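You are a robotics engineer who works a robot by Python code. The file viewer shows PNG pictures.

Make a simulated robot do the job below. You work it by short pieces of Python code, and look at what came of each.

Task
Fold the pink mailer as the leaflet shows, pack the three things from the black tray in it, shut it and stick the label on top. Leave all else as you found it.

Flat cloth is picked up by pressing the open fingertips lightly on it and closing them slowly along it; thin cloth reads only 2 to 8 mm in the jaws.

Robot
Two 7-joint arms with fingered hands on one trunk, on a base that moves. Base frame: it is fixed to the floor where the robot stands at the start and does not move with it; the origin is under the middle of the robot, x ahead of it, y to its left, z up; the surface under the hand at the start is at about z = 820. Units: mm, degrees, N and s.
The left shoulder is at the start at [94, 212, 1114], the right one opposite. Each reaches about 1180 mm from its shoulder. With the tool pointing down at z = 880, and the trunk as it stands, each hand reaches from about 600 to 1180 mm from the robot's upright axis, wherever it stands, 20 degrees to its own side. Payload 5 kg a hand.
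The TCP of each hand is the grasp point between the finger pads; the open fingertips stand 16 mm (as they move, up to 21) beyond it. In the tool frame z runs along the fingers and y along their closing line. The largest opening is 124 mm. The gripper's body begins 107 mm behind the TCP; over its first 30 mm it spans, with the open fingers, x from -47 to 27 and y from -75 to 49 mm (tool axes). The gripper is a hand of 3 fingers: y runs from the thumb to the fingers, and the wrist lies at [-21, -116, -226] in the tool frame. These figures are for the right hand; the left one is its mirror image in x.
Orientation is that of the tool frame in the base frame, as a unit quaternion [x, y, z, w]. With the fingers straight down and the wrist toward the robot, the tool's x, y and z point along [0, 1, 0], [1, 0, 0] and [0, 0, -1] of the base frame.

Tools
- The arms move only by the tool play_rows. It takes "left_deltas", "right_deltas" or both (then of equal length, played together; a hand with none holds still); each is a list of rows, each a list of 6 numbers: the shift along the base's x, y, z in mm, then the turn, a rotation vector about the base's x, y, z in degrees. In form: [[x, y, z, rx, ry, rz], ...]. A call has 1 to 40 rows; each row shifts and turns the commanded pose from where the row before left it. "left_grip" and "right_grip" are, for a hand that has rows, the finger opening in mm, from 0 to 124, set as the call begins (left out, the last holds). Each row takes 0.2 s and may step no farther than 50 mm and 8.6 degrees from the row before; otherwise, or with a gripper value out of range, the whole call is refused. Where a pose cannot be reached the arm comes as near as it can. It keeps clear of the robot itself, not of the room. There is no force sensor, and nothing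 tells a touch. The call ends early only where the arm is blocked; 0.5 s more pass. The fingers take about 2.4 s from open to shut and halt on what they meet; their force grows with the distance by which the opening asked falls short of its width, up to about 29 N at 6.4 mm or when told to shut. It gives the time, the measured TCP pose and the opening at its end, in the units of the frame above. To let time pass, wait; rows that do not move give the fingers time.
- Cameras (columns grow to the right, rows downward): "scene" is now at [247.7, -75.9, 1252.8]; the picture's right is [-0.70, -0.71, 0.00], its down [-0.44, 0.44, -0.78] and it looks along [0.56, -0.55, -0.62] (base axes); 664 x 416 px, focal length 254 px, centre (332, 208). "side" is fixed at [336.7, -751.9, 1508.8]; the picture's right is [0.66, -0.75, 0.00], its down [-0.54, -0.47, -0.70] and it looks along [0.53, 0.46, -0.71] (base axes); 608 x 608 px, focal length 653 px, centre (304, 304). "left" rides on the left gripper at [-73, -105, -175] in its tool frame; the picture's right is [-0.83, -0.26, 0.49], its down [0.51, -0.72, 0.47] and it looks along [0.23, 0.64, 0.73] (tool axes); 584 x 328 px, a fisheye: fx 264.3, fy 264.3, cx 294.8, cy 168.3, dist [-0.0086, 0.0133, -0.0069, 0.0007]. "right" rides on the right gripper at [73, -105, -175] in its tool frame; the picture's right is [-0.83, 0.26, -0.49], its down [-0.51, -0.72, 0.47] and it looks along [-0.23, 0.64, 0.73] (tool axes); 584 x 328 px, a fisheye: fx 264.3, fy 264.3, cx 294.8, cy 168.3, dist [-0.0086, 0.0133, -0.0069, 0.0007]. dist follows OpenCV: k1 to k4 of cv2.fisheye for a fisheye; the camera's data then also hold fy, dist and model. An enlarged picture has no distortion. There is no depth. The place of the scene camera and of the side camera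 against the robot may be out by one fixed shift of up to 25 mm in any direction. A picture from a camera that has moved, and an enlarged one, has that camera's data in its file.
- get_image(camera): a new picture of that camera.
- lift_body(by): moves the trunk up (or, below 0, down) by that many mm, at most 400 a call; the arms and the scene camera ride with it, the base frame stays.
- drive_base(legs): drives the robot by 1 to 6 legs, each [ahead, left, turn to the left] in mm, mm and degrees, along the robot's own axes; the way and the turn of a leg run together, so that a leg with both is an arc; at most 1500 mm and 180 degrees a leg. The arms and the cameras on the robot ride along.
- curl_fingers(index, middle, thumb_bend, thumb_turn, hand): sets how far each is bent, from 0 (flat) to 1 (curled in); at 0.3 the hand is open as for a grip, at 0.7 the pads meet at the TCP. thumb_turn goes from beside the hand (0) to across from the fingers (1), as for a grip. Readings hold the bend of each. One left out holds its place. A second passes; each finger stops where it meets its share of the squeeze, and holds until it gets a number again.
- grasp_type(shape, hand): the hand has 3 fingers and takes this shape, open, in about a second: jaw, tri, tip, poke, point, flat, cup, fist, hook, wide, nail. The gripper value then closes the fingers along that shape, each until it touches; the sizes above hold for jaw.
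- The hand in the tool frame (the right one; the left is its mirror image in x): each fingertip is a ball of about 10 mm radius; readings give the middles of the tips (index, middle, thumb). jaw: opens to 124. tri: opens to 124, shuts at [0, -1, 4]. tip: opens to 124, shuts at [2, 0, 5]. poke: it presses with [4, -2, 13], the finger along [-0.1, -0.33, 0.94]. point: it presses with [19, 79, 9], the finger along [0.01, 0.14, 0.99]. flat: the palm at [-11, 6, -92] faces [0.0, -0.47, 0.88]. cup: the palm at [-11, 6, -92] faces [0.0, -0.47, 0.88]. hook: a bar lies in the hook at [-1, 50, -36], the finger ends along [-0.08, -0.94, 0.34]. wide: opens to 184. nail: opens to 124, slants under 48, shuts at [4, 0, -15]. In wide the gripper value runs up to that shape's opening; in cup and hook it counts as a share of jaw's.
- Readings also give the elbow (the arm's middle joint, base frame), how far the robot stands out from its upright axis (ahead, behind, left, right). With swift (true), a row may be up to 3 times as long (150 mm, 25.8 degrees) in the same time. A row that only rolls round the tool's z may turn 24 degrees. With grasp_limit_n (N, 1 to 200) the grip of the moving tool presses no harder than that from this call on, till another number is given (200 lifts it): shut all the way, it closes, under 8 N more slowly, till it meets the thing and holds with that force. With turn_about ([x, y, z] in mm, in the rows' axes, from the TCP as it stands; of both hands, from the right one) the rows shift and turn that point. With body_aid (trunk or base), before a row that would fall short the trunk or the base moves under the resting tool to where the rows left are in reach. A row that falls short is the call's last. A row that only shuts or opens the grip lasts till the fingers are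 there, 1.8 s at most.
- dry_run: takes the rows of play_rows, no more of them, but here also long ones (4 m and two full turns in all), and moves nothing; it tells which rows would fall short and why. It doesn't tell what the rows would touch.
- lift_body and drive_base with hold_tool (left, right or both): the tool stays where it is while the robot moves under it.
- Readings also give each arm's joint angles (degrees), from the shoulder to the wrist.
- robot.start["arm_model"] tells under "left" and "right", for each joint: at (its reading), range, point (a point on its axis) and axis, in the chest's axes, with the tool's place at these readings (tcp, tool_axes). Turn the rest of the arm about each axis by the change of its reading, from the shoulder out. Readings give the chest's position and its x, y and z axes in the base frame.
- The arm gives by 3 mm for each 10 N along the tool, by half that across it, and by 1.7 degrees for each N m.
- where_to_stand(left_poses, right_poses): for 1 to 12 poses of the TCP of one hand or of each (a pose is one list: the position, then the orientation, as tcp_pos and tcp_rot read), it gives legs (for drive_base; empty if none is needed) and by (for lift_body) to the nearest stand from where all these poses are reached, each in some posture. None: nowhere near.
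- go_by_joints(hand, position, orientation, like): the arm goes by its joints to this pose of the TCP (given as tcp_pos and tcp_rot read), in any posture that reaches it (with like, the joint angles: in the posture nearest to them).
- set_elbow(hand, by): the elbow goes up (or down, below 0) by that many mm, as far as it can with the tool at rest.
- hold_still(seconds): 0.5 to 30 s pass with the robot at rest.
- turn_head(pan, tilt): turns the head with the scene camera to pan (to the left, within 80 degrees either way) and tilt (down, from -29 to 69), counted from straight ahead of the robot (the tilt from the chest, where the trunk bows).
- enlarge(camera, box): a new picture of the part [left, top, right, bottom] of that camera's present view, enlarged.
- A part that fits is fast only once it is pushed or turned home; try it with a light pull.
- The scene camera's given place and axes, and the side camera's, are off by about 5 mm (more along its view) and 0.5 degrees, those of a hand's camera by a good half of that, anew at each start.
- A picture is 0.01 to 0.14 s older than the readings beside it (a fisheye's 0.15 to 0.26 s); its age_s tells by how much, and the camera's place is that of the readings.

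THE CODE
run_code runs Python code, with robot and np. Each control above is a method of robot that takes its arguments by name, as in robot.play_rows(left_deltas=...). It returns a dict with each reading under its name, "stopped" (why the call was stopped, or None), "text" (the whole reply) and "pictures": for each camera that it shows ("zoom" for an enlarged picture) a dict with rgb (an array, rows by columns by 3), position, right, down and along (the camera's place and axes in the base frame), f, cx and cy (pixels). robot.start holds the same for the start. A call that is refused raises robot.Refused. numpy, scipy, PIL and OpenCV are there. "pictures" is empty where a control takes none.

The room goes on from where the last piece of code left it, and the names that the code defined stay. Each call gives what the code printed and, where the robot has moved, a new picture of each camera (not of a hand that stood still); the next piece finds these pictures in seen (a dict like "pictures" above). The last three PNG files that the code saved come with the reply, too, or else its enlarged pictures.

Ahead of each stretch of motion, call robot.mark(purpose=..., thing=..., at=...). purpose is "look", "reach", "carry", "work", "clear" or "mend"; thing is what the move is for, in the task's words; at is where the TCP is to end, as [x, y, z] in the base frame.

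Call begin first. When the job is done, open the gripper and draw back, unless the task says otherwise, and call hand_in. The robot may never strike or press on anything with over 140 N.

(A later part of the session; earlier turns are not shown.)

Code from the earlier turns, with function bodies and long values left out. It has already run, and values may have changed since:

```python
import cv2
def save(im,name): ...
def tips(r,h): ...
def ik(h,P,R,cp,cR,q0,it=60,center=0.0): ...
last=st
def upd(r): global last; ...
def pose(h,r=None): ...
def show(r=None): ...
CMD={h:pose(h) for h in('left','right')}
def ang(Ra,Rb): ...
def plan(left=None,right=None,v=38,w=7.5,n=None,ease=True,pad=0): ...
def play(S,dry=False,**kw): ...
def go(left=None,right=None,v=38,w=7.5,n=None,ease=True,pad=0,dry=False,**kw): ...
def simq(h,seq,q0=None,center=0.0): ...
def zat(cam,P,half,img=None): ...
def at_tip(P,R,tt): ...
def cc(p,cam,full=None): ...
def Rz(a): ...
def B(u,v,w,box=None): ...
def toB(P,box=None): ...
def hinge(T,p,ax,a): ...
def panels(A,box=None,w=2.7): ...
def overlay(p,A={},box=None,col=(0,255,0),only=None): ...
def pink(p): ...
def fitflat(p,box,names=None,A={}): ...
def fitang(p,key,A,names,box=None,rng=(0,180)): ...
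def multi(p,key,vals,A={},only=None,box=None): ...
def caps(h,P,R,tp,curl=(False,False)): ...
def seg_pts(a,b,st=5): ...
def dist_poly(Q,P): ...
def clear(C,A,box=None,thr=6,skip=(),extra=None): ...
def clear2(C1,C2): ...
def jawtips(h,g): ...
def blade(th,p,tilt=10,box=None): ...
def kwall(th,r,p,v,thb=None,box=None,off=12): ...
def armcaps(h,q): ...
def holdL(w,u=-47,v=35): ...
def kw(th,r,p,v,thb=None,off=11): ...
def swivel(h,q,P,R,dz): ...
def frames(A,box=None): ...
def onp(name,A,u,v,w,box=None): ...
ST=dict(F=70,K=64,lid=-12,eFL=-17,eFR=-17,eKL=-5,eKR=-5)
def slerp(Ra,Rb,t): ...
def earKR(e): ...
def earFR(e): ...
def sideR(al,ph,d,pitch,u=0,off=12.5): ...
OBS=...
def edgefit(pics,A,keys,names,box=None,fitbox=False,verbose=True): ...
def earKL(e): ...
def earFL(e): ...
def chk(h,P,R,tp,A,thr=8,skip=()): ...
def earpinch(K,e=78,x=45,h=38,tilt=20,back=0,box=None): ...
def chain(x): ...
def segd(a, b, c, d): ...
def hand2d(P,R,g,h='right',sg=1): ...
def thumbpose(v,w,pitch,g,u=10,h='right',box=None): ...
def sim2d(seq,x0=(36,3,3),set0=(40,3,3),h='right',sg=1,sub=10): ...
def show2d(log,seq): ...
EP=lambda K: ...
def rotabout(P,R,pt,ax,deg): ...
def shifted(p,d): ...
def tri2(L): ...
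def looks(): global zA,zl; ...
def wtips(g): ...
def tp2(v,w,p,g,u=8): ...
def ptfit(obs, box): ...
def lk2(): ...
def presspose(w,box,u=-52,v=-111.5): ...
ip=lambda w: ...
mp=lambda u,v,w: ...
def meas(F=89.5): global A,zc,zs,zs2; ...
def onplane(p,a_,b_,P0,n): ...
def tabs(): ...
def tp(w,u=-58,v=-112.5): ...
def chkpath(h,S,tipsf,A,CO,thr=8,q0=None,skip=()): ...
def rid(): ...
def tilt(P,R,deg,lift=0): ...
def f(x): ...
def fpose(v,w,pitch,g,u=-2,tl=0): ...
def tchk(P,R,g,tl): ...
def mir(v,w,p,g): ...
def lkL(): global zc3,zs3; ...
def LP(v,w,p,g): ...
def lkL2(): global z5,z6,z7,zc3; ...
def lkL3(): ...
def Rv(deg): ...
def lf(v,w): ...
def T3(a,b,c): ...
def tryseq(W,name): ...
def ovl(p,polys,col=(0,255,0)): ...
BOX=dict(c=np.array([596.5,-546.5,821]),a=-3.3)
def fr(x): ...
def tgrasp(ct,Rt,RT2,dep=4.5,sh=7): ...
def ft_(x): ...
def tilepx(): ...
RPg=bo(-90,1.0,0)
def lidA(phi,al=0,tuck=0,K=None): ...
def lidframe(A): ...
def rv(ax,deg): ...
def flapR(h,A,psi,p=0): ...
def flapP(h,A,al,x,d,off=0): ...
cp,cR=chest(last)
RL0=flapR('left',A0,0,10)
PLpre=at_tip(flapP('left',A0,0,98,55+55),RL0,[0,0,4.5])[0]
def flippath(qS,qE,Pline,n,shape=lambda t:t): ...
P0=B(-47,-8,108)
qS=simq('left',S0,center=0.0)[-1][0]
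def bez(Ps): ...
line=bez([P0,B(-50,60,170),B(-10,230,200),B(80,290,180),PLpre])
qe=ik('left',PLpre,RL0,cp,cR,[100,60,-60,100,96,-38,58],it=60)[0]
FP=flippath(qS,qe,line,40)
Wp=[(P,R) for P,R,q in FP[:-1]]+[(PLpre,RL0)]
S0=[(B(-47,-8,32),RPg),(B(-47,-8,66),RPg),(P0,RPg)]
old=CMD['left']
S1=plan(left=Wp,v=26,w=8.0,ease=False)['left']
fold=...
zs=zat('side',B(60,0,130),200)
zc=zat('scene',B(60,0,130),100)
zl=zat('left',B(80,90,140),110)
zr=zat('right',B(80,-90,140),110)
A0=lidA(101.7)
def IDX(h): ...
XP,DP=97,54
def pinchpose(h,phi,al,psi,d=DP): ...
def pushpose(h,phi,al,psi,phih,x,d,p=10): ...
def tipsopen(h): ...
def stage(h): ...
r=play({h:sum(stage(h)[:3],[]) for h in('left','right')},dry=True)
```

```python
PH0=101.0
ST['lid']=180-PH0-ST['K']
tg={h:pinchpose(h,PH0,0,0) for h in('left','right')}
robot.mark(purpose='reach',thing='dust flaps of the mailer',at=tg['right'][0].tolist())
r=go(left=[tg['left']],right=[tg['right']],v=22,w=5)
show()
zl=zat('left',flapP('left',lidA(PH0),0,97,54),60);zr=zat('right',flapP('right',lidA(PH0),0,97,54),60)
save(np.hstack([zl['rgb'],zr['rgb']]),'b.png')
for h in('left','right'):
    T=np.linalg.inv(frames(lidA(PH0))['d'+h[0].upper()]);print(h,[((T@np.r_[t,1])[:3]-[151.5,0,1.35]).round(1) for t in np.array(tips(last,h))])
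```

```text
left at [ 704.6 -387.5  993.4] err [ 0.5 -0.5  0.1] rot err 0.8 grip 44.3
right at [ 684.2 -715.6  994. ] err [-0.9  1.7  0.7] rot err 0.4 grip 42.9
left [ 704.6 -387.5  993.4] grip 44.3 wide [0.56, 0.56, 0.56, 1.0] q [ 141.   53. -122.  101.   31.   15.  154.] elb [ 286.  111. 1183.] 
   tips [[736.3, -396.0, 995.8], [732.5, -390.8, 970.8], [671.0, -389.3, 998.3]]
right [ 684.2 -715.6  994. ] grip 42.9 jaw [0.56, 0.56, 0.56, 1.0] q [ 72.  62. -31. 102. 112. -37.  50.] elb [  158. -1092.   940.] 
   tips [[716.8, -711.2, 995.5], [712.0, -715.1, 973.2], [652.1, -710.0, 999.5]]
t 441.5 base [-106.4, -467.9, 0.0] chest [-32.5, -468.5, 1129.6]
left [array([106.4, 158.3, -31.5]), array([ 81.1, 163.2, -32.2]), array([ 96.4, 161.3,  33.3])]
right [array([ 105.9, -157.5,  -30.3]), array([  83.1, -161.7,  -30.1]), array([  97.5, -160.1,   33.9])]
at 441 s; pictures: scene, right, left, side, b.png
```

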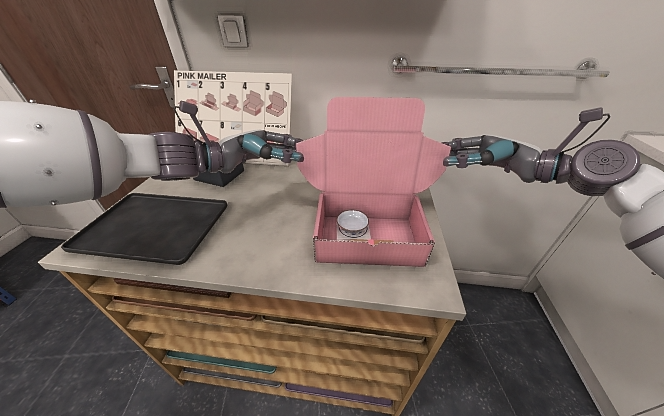

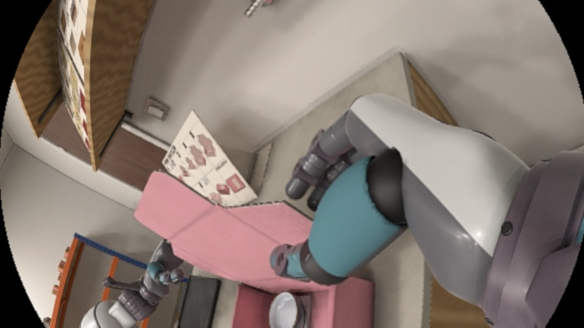

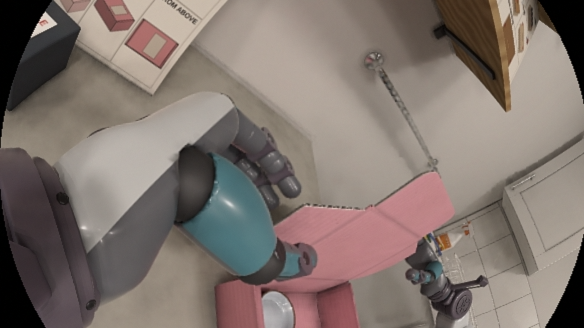

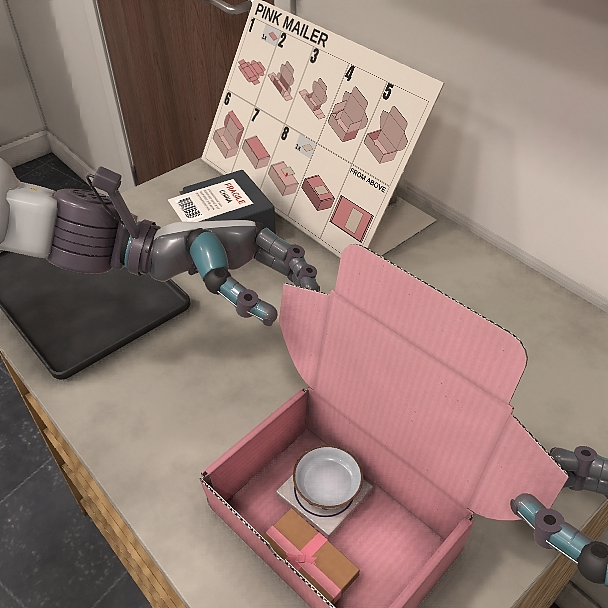

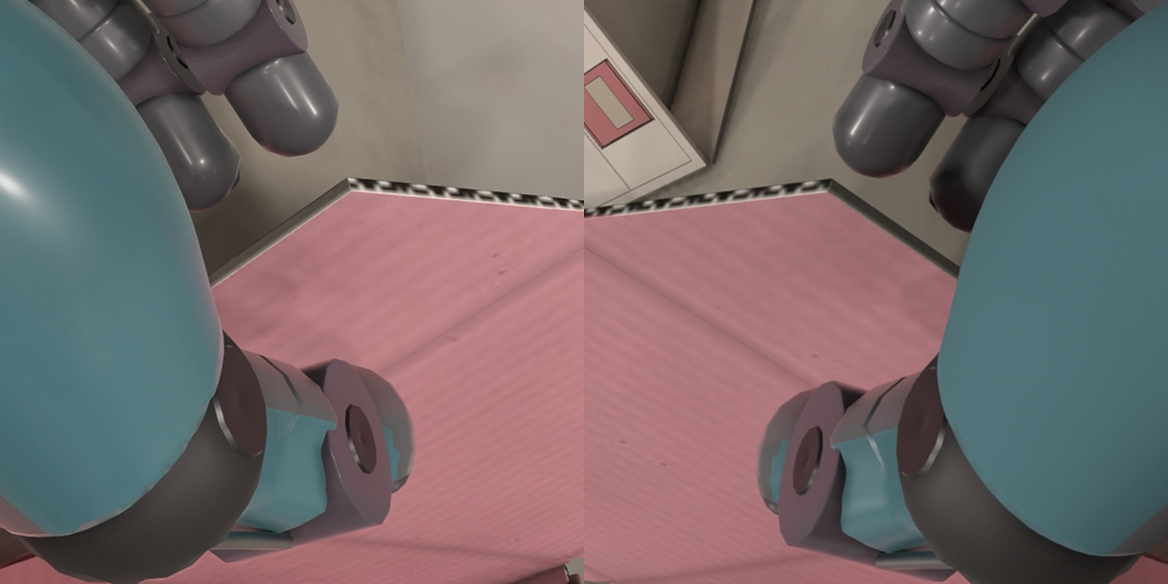

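```python
r=play({h:[tg[h]]*2 for h in tg},left_grip=0,right_grip=0,grasp_limit_n=12)
show()
def flapinfo(A,half=60,pt=None):
    for h in('left','right'):
        T=np.linalg.inv(frames(A)['d'+h[0].upper()]);print(h,[((T@np.r_[t,1])[:3]*[1,1 if h=='left' else -1,1]-[151.5,107,1.35]).round(1) for t in np.array(tips(last,h))])
flapinfo(lidA(PH0))
zl=zat('left',flapP('left',lidA(PH0),0,97,54),60);zr=zat('right',flapP('right',lidA(PH0),0,97,54),60)
save(np.hstack([zl['rgb'],zr['rgb']]),'b.png')
zc=zat('scene',B(60,0,130),110);save(zc['rgb'],'a.png')
```

```text
left at [ 704.8 -387.9  993. ] err [ 0.7 -0.9 -0.3] rot err 0.7 grip 0.1
right at [ 684.6 -715.9  993.7] err [-0.5  1.4  0.4] rot err 0.5 grip 0.0
left [ 704.8 -387.9  993. ] grip 0.1 wide [0.7, 0.7, 0.7, 1.0] q [ 140.   53. -122.  101.   31.   15.  154.] elb [ 285.  111. 1184.] 
   tips [[713.8, -393.4, 1000.5], [710.2, -390.8, 976.1], [694.6, -389.9, 994.4]]
right [ 684.6 -715.9  993.7] grip 0.0 jaw [0.7, 0.7, 0.7, 1.0] q [ 72.  62. -31. 102. 112. -37.  50.] elb [  155. -1093.   942.] 
   tips [[692.8, -710.5, 998.8], [690.1, -714.3, 975.5], [673.5, -711.5, 994.5]]
t 444.0 base [-106.4, -467.9, 0.0] chest [-32.3, -468.6, 1129.6]
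left [array([106.8,  52.6,  -8.4]), array([82. , 55. , -9.5]), array([97.1, 55. ,  9.4])]
right [array([104.6,  51.2,  -6.1]), array([81.2, 55.2, -8.2]), array([96.6, 53.3, 11.9])]
at 444 s; pictures: scene, right, left, side, b.png, a.png
```

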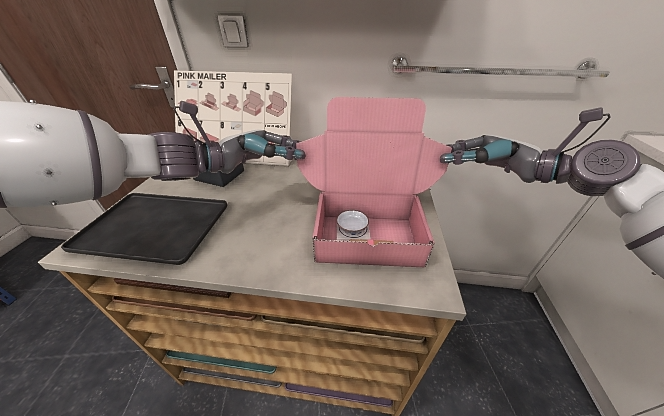

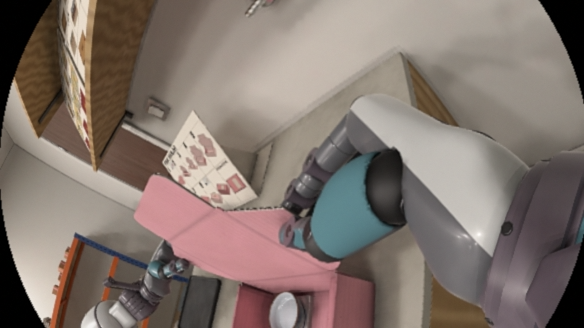

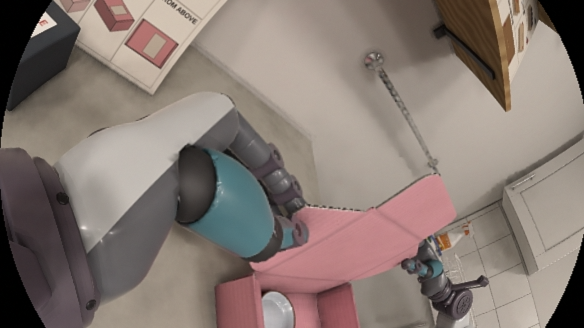

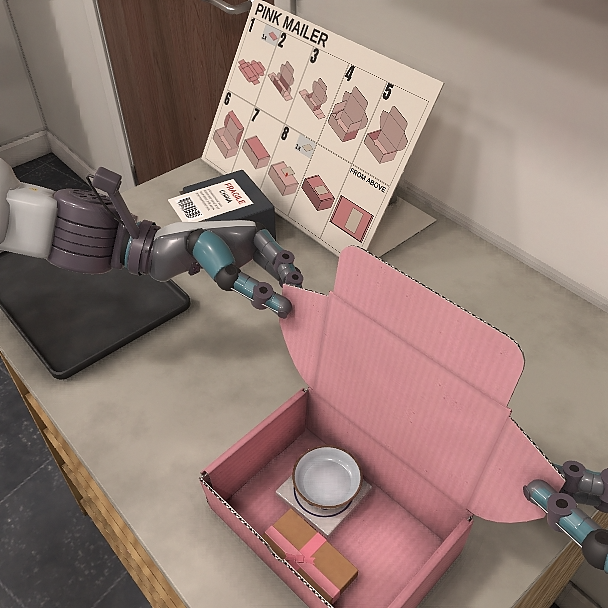

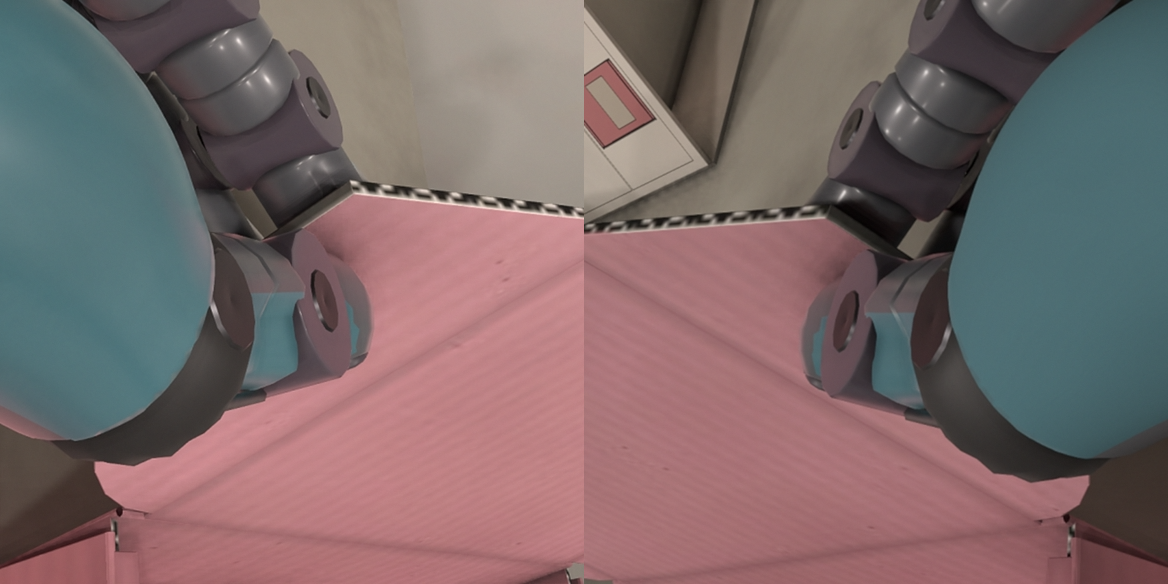

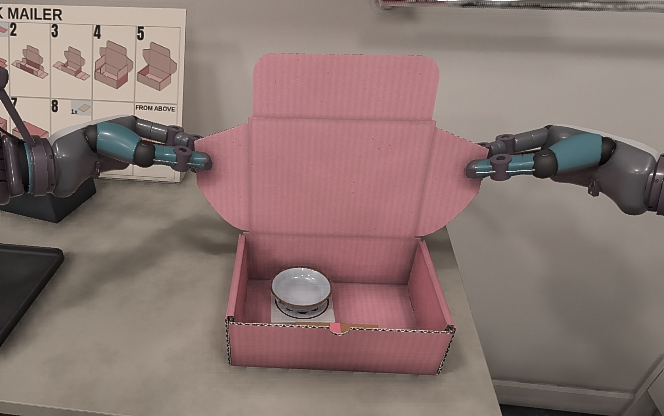

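```python
def s2(h,al): return pinchpose(h,PH0-4*al/70,al,44*al/70)
robot.mark(purpose='work',thing='dust flaps of the mailer',at=s2('right',70)[0].tolist())
r=play({h:[s2(h,al) for al in (3,8,14,20,26,32,37,40)] for h in tg})
show()
A1=lidA(PH0-4*40/70,40);flapinfo(A1)
def views(A,only=['lid','dL','dR','tuck','sL','sR','F']):
    global zs,zc,zl,zr
    zs=zat('side',B(40,0,130),200);zc=zat('scene',B(40,0,130),100);zl=zat('left',B(50,100,140),110);zr=zat('right',B(50,-100,140),110)
    save(np.hstack([overlay(zs,A,only=only),cv2.resize(overlay(zc,A,only=only),(970,608))]),'a.png')
    save(np.hstack([cv2.resize(overlay(z,A,only=only),(int(584*z['rgb'].shape[1]/z['rgb'].shape[0]),584)) for z in(zl,zr)]),'b.png')
views(A1)
```

```text
left at [ 664.3 -393.9  999.2] err [ 0.9  3.8 -0.3] rot err 0.5 grip 0.1
right at [ 643.9 -704.5 1001.2] err [-2.  -2.5  1.7] rot err 0.5 grip 0.0
left [ 664.3 -393.9  999.2] grip 0.1 wide [0.7, 0.7, 0.7, 1.0] q [111.  61. -83. 124.  19. -34. 155.] elb [ 237.  148. 1057.] 
   tips [[675.5, -395.0, 1005.5], [670.8, -392.8, 982.4], [656.0, -400.2, 999.9]]
right [ 643.9 -704.5 1001.2] grip 0.0 jaw [0.7, 0.7, 0.7, 1.0] q [ 65.  70. -31. 125.  39. -32. 126.] elb [  101. -1124.   980.] 
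   tips [[655.3, -702.8, 1006.5], [648.6, -705.4, 984.8], [635.7, -695.8, 1001.1]]
t 446.2 base [-106.4, -467.9, 0.0] chest [-32.2, -468.8, 1127.5]
left [array([105.5,  53.9, -11.6]), array([ 81.9,  56.2, -11.9]), array([97.1, 60.7,  6.3])]
right [array([106.1,  53.2,  -7.6]), array([83.6, 57.5, -7.1]), array([97.7, 60.9, 10.7])]
at 446 s; pictures: scene, right, left, side, a.png, b.png
```

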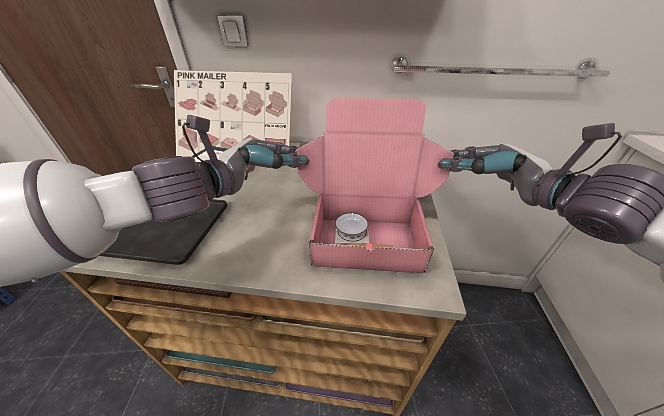

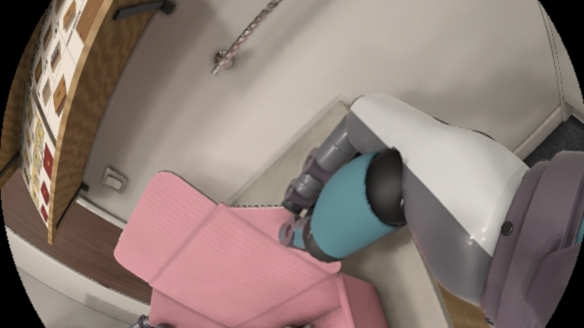

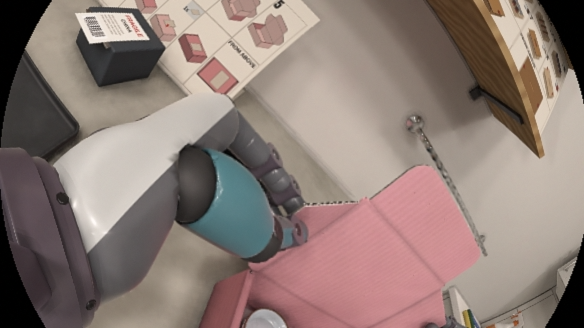

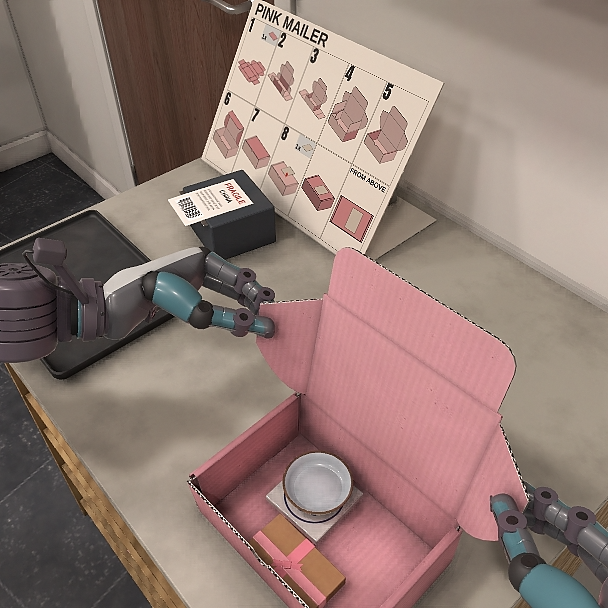

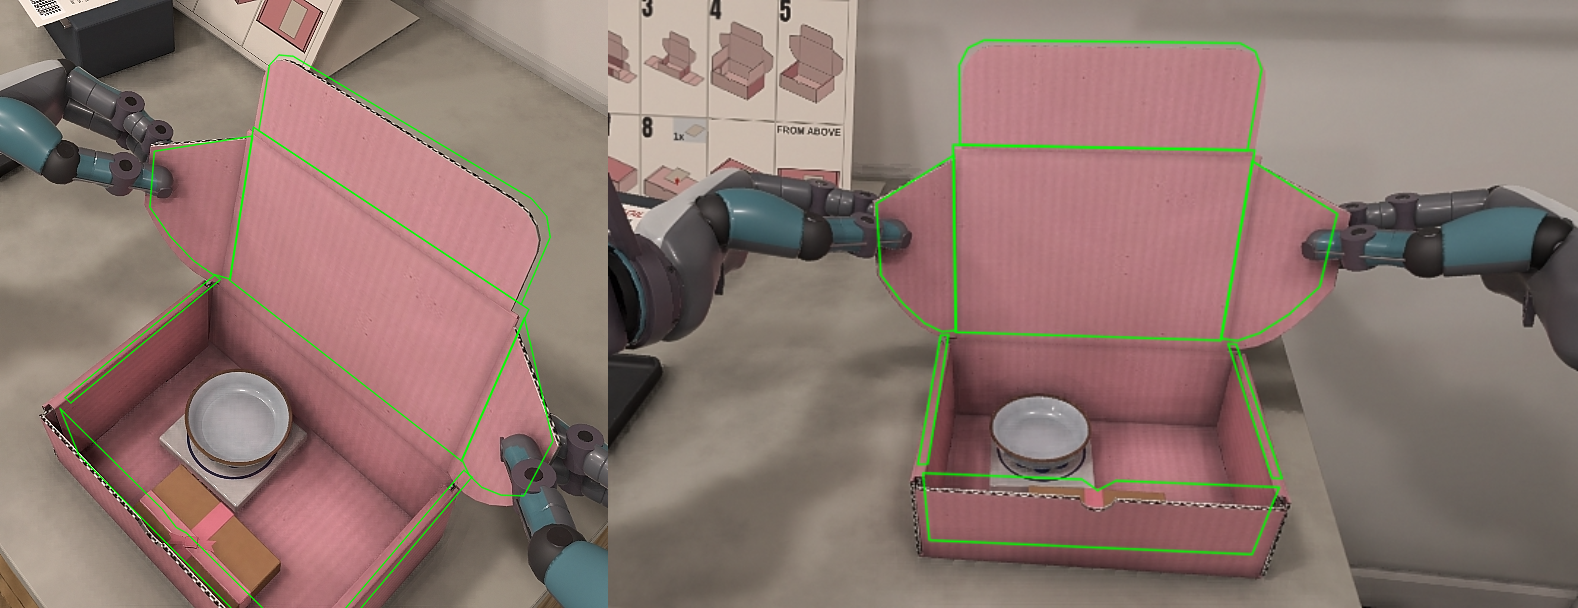

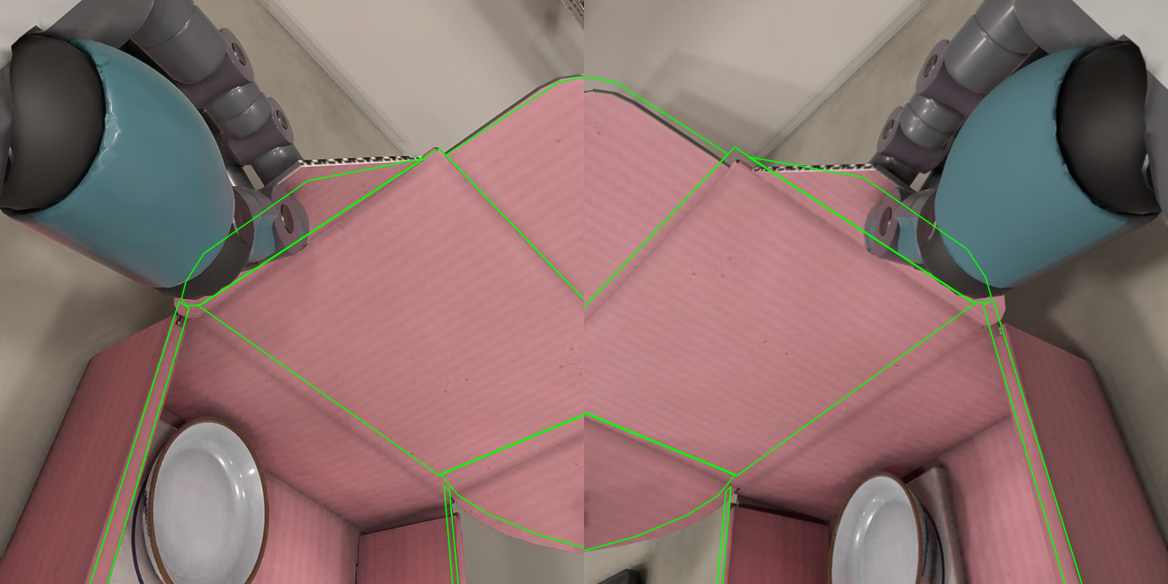

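```python
b0=dict(c=BOX['c']+[-11,0,0],a=BOX['a']-0.5)
A1=lidA(102,33)
for pics in([zs],[zl,zr],[zs,zl,zr]):
    a,b=edgefit(pics,A1,['lid','dL','dR'],['lid','tuck','dL','dR','F','oL','oR'],box=b0,fitbox=True)
only=['lid','dL','dR','tuck','sL','sR','F']
save(np.hstack([overlay(zs,a,b,only=only),cv2.resize(overlay(zc,a,b,only=only),(970,608))]),'a.png')
save(np.hstack([overlay(z,a,b,only=only) for z in(zl,zr)]),'b.png')
```

```text
{'lid': np.float64(-8.6), 'dL': np.float64(32.2), 'dR': np.float64(28.4)} {'c': array([ 581.7, -541.9,  821. ]), 'a': np.float64(-4.532506219806868)}
{'lid': np.float64(-9.1), 'dL': np.float64(33.7), 'dR': np.float64(32.6)} {'c': array([ 584.6, -542.9,  821. ]), 'a': np.float64(-3.5659134087624693)}
{'lid': np.float64(-9.4), 'dL': np.float64(33.0), 'dR': np.float64(33.5)} {'c': array([ 583.5, -543. ,  821. ]), 'a': np.float64(-3.3210330156907255)}
at 446 s; pictures: a.png, b.png
```

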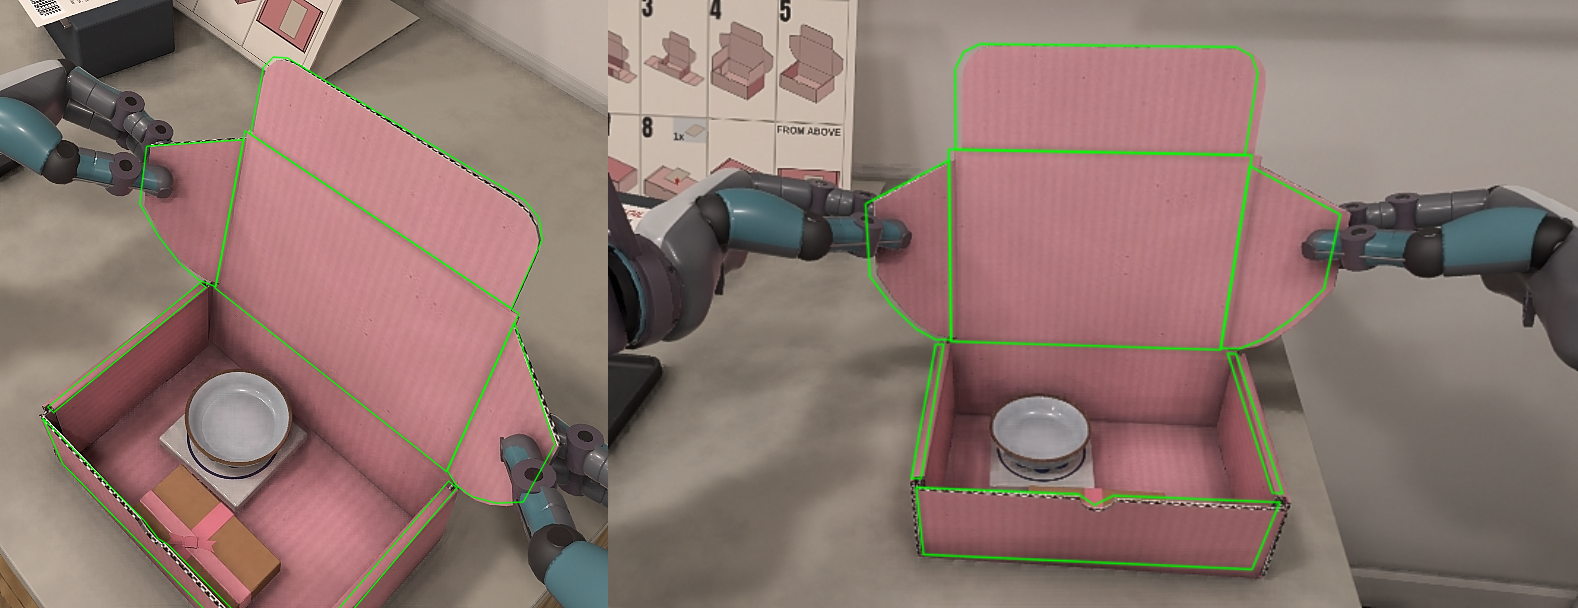

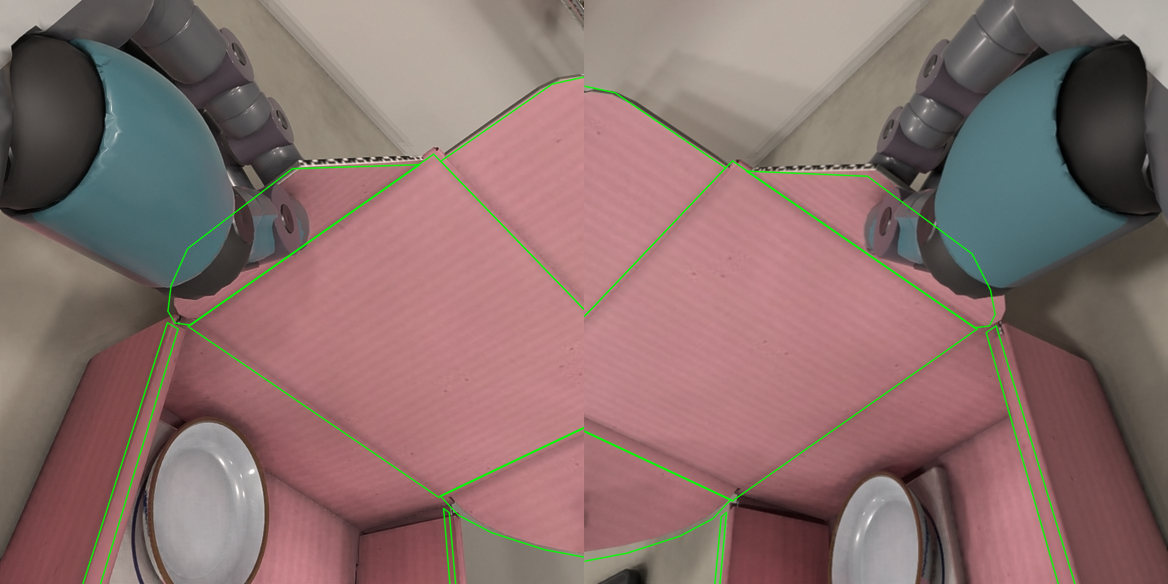

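```python
BOX['c']=np.array([584.0,-545.0,821]);BOX['a']=-3.6
A1=lidA(101.5,32);flapinfo(A1)
views(A1)
for h in tg:
    P,R=pose(h);T=np.linalg.inv(frames(A1)['d'+h[0].upper()])
    print(h,((T@np.r_[P+R@[0,0,4.5],1])[:3]*[1,1 if h=='left' else -1,1]-[151.5,107,1.35]).round(1),[ (R.T@(np.array(t)-P)).round(1) for t in tips(last,h)])
```

```text
left [array([106.5,  51.3,  -9.3]), array([ 82.9,  53. , -10.1]), array([97.2, 55.3,  9.1])]
right [array([107.3,  49.8,  -7.1]), array([84.7, 53.4, -7. ]), array([98. , 54.8, 11.7])]
left [97.4 52.4 -0.7] [array([-8.6,  9. ,  3.4]), array([15. ,  8.6,  5.1]), array([ -0. , -10.1,   2.7])]
right [99.2 52.7  0.6] [array([7.9, 8.4, 5.3]), array([-14.9,   6.7,   5.1]), array([ -0.7, -11.3,   3.9])]
at 446 s; pictures: a.png, b.png
```

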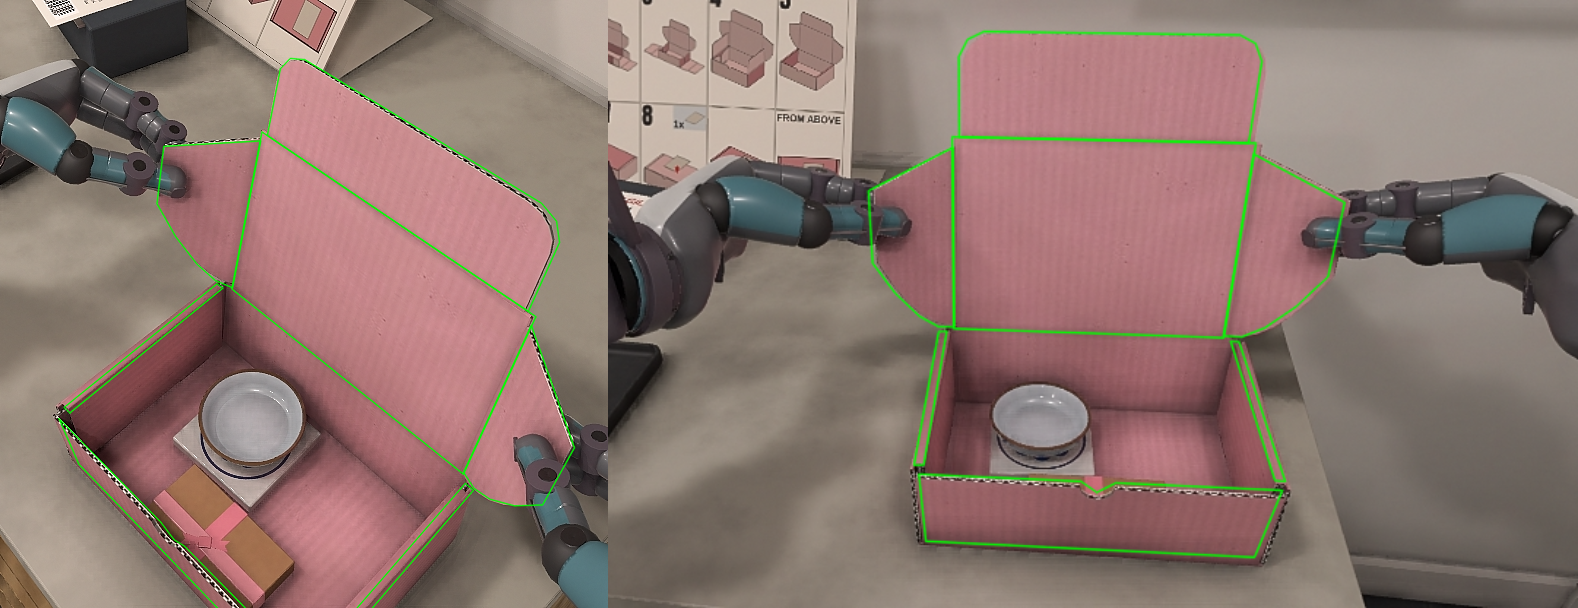

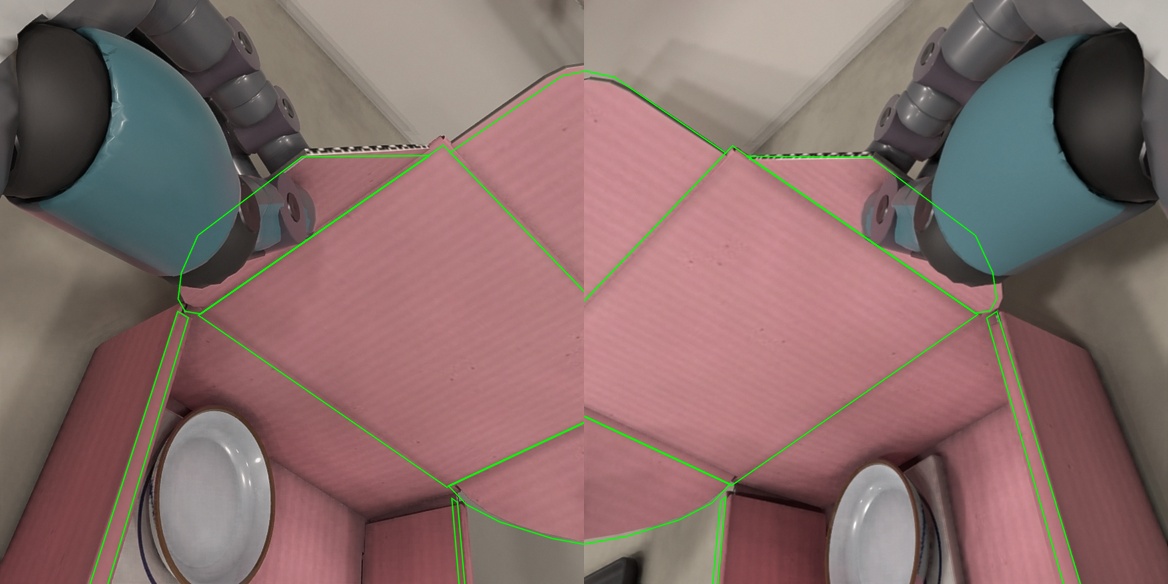

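```python
ev=Rz(BOX['a'])@[0,1,0]
LAG={'left':-3.0*ev,'right':2.5*ev+[1,0,-1]}
def s2b(h,t):
    al=32+38*t;A=lidA(101.5-2.5*t,al);P,R=at_tip(flapP(h,A,al,97.4-1.2*t if h=='left' else 99-2.5*t,52.5),flapR(h,A,25+18*t,10),[0,0,4.5]);return P+LAG[h],R
for h in tg: print(h,(s2b(h,0)[0]-CMD[h][0]).round(1),ang(s2b(h,0)[1],CMD[h][1]))
S={h:[s2b(h,t) for t in (0.08,0.22,0.38,0.54,0.7,0.85,0.95,1)] for h in tg}
r=play(S,dry=True)
if 'every row is in reach' in r['text']:
    r=play(S);show()
    A1=lidA(99,70);flapinfo(A1);views(A1)
```

```text
left [ 0.1  0.6 -0.1] 2.8204579269128143
right [-0.2 -0.2  0.5] 2.790375972675833
every row is in reach
left fingertips at the last pose, as now bent (base frame): [[646.0, -420.0, 1007.0], [640.0, -418.0, 985.0], [629.0, -430.0, 1002.0]]
right fingertips at the last pose, as now bent (base frame): [[630.0, -672.0, 1007.0], [623.0, -675.0, 985.0], [614.0, -661.0, 1002.0]]
left at [ 636.8 -416.1 1002.7] err [2.  6.7 1.4] rot err 1.1 grip 0.3
right at [ 618.3 -675.3 1002.8] err [-1.8 -2.1  2.2] rot err 1.1 grip 0.0
left [ 636.8 -416.1 1002.7] grip 0.3 wide [0.7, 0.7, 0.7, 1.0] q [ 99.  52. -71. 133.  10. -69. 158.] elb [279. 100. 990.] 
   tips [[647.9, -414.0, 1009.0], [642.0, -411.8, 986.2], [630.2, -427.2, 1003.5]]
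right [ 618.3 -675.3 1002.8] grip 0.0 jaw [0.69, 0.7, 0.7, 1.0] q [ 63.  59. -29. 137.  14. -64. 142.] elb [  135. -1081.   901.] 
   tips [[630.8, -677.3, 1008.2], [622.8, -680.0, 985.9], [613.1, -663.9, 1003.4]]
t 448.3 base [-106.5, -467.9, 0.0] chest [-33.5, -469.2, 1128.8]
left [array([106.5,  48.3, -11.9]), array([ 83.1,  51.1, -12.9]), array([98.4, 58.1,  6.8])]
right [array([105.7,  46.7,  -6.5]), array([82.4, 51.7, -8. ]), array([98. , 58.9, 11. ])]
at 448 s; pictures: scene, right, left, side, a.png, b.png
```

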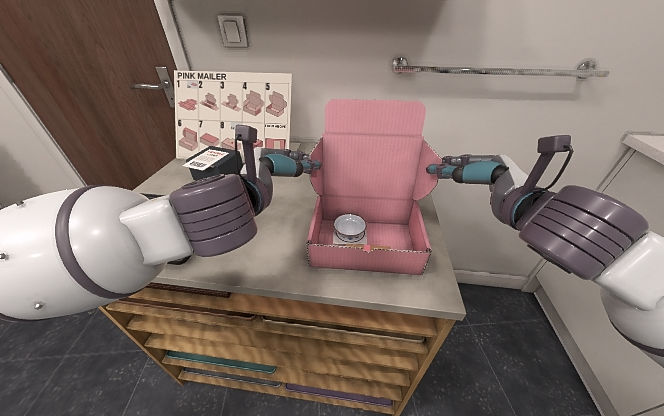

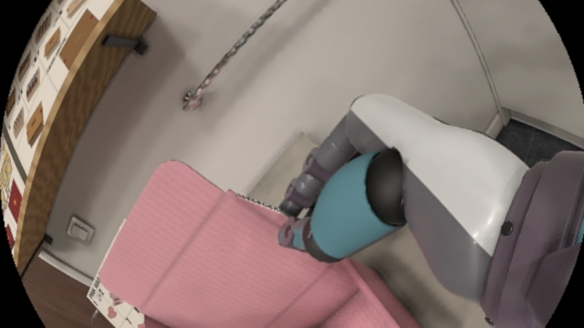

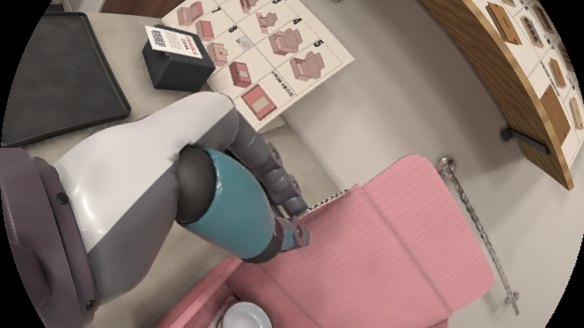

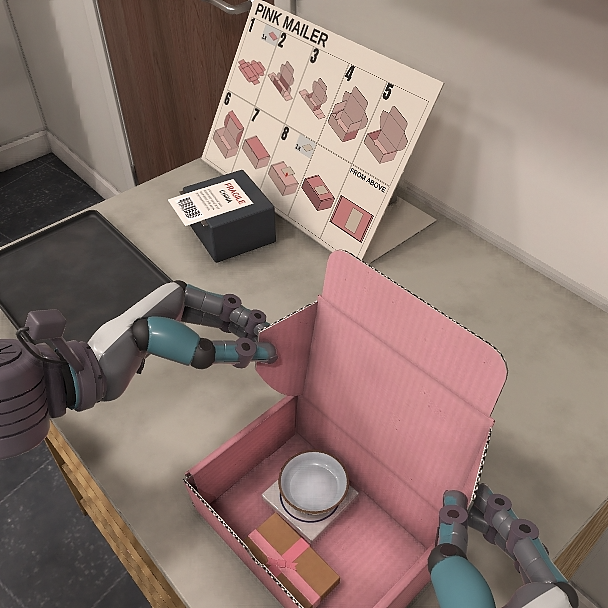

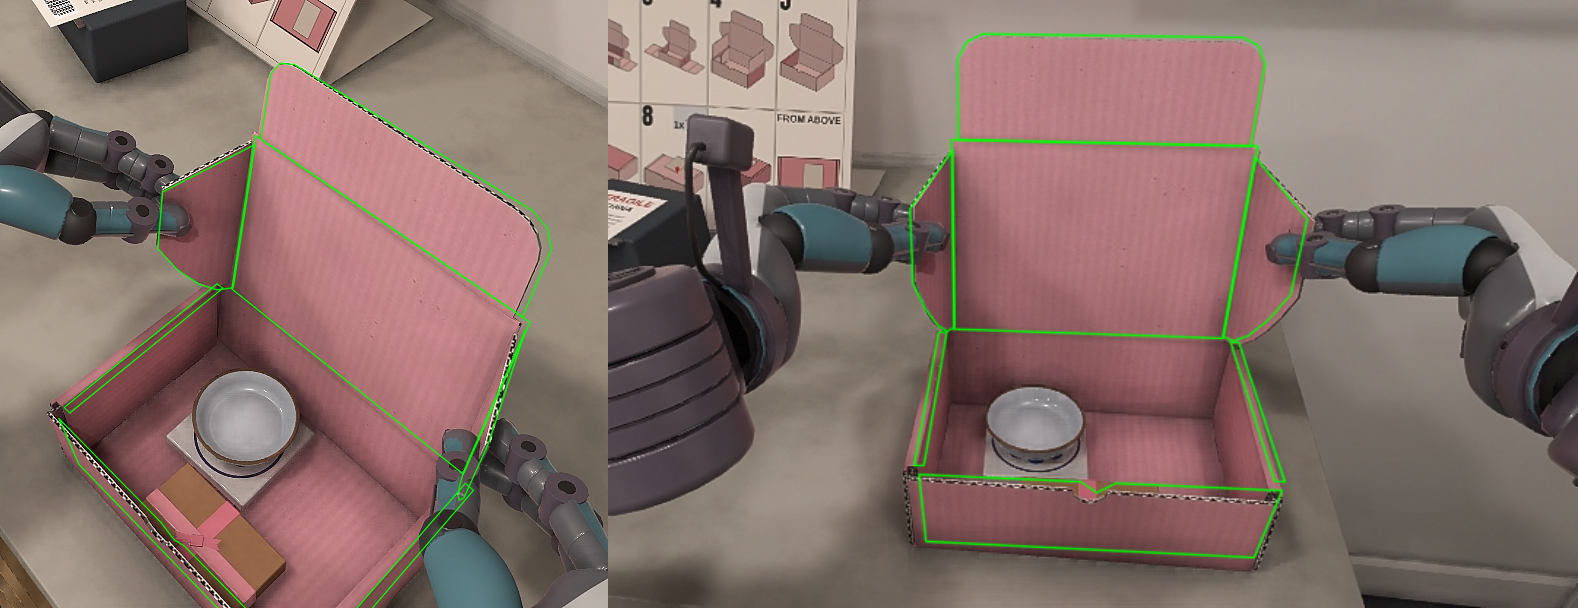

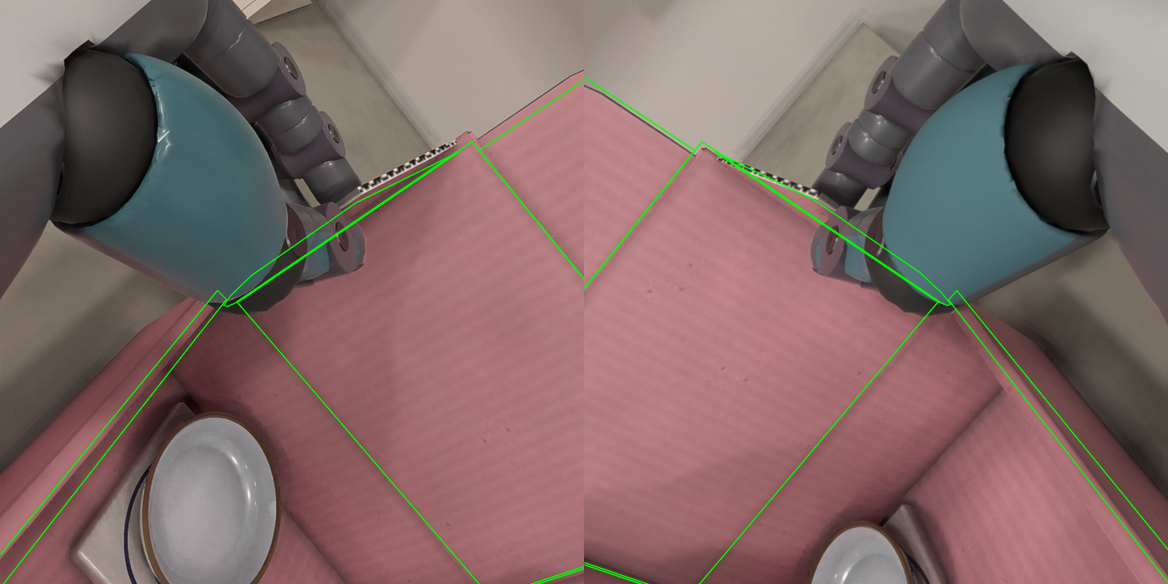

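```python
b0=dict(c=BOX['c']+[-3,4,0],a=BOX['a']-0.3)
A1=lidA(99.5,69)
for pics in([zs],[zc],[zl,zr],[zs,zl,zr]):
    a,b=edgefit(pics,A1,['lid','dL','dR'],['lid','tuck','dL','dR','F','oL','oR'],box=b0,fitbox=True)
save(np.hstack([overlay(zs,a,b,only=only),cv2.resize(overlay(zc,a,b,only=only),(970,608))]),'a.png')
save(np.hstack([overlay(z,a,b,only=only) for z in(zl,zr)]),'b.png')
```

```text
{'lid': np.float64(-7.0), 'dL': np.float64(75.4), 'dR': np.float64(78.9)} {'c': array([ 578.5, -537.8,  821. ]), 'a': np.float64(-5.586820586376297)}
{'lid': np.float64(-5.4), 'dL': np.float64(75.2), 'dR': np.float64(66.8)} {'c': array([ 581.6, -542. ,  821. ]), 'a': np.float64(-5.088666354194041)}
{'lid': np.float64(-7.3), 'dL': np.float64(79.1), 'dR': np.float64(66.3)} {'c': array([ 585.3, -539.2,  821. ]), 'a': np.float64(-6.077456380470257)}
{'lid': np.float64(-6.9), 'dL': np.float64(78.0), 'dR': np.float64(66.0)} {'c': array([ 578.8, -538.2,  821. ]), 'a': np.float64(-5.382339963418385)}
at 448 s; pictures: a.png, b.png
```

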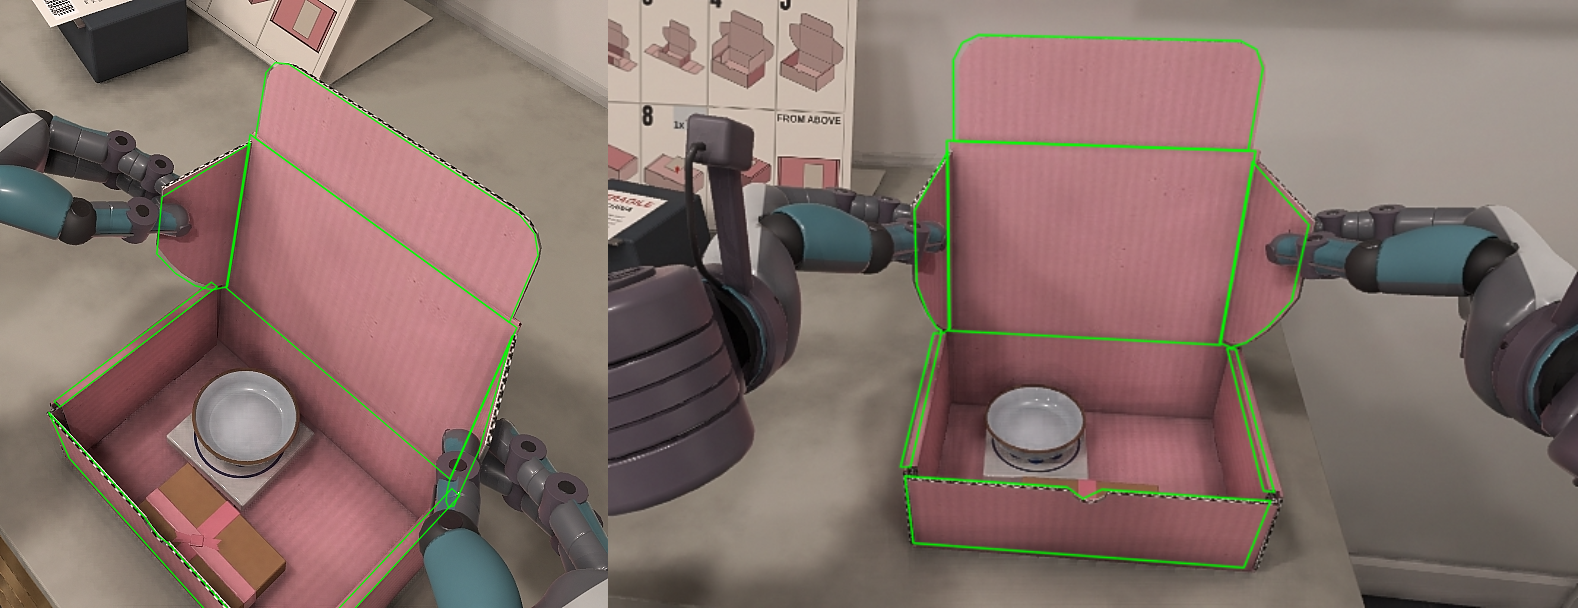

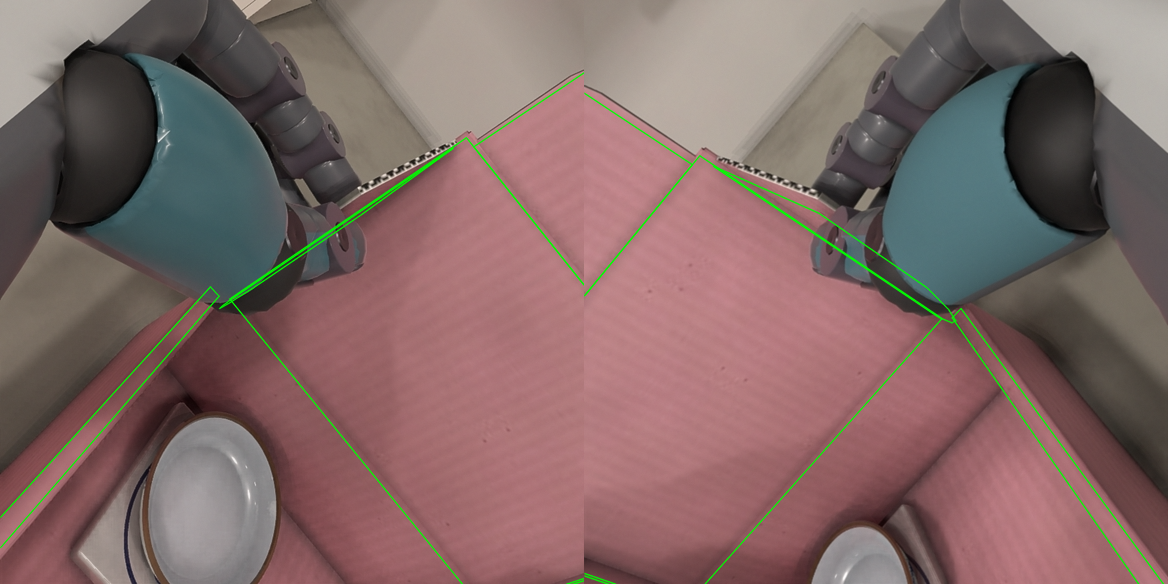

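```python
BOX['c']=np.array([580.5,-540.5,821]);BOX['a']=-5.0
robot.mark(purpose='work',thing='dust flaps of the mailer',at=pose('right')[0].tolist())
r=upd(robot.curl_fingers(thumb_bend=0.3,hand='right'))
r=upd(robot.curl_fingers(thumb_bend=0.3,hand='left'))
show()
A1=lidA(100,69);flapinfo(A1);views(A1)
for h in tg:
    P,R=pose(h);print(h,(P-CMD[h][0]).round(1),[ (R.T@(np.array(t)-P)).round(1) for t in tips(last,h)])
```

```text
left [ 634.5 -420.7 1002.8] grip 57.4 fingers [0.7, 0.7, 0.33, 1.0] q [ 99.  52. -71. 133.  10. -68. 158.] elb [279. 100. 990.] 
   tips [[645.6, -418.8, 1009.1], [639.4, -417.4, 986.6], [587.6, -461.8, 1002.2]]
right [ 616.8 -673.3 1001.8] grip 66.9 fingers [0.69, 0.7, 0.29, 1.0] q [ 63.  59. -29. 137.  15. -64. 141.] elb [  136. -1084.   904.] 
   tips [[629.3, -675.2, 1007.2], [621.3, -677.9, 984.9], [567.3, -622.6, 999.8]]
t 451.0 base [-106.4, -467.9, 0.0] chest [-33.7, -469.1, 1128.7]
left [array([105.7,  48.5,  -2.6]), array([82.4, 51. , -2.6]), array([89.5, 80. , 60.7])]
right [array([104.9,  43.7,  -7.7]), array([81.5, 48.4, -9.6]), array([86.1, 86.7, 59.1])]
left [-0.3  2.1  1.5] [array([-8.6,  9. ,  3.4]), array([14.7,  7.6,  4.7]), array([  6.7, -61.9,   4. ])]
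right [-3.3 -0.1  1.2] [array([8.3, 9.3, 5.8]), array([-15.5,   8.2,   4.5]), array([ -9.5, -70.2,   1.2])]
at 451 s; pictures: scene, right, left, side, a.png, b.png
```

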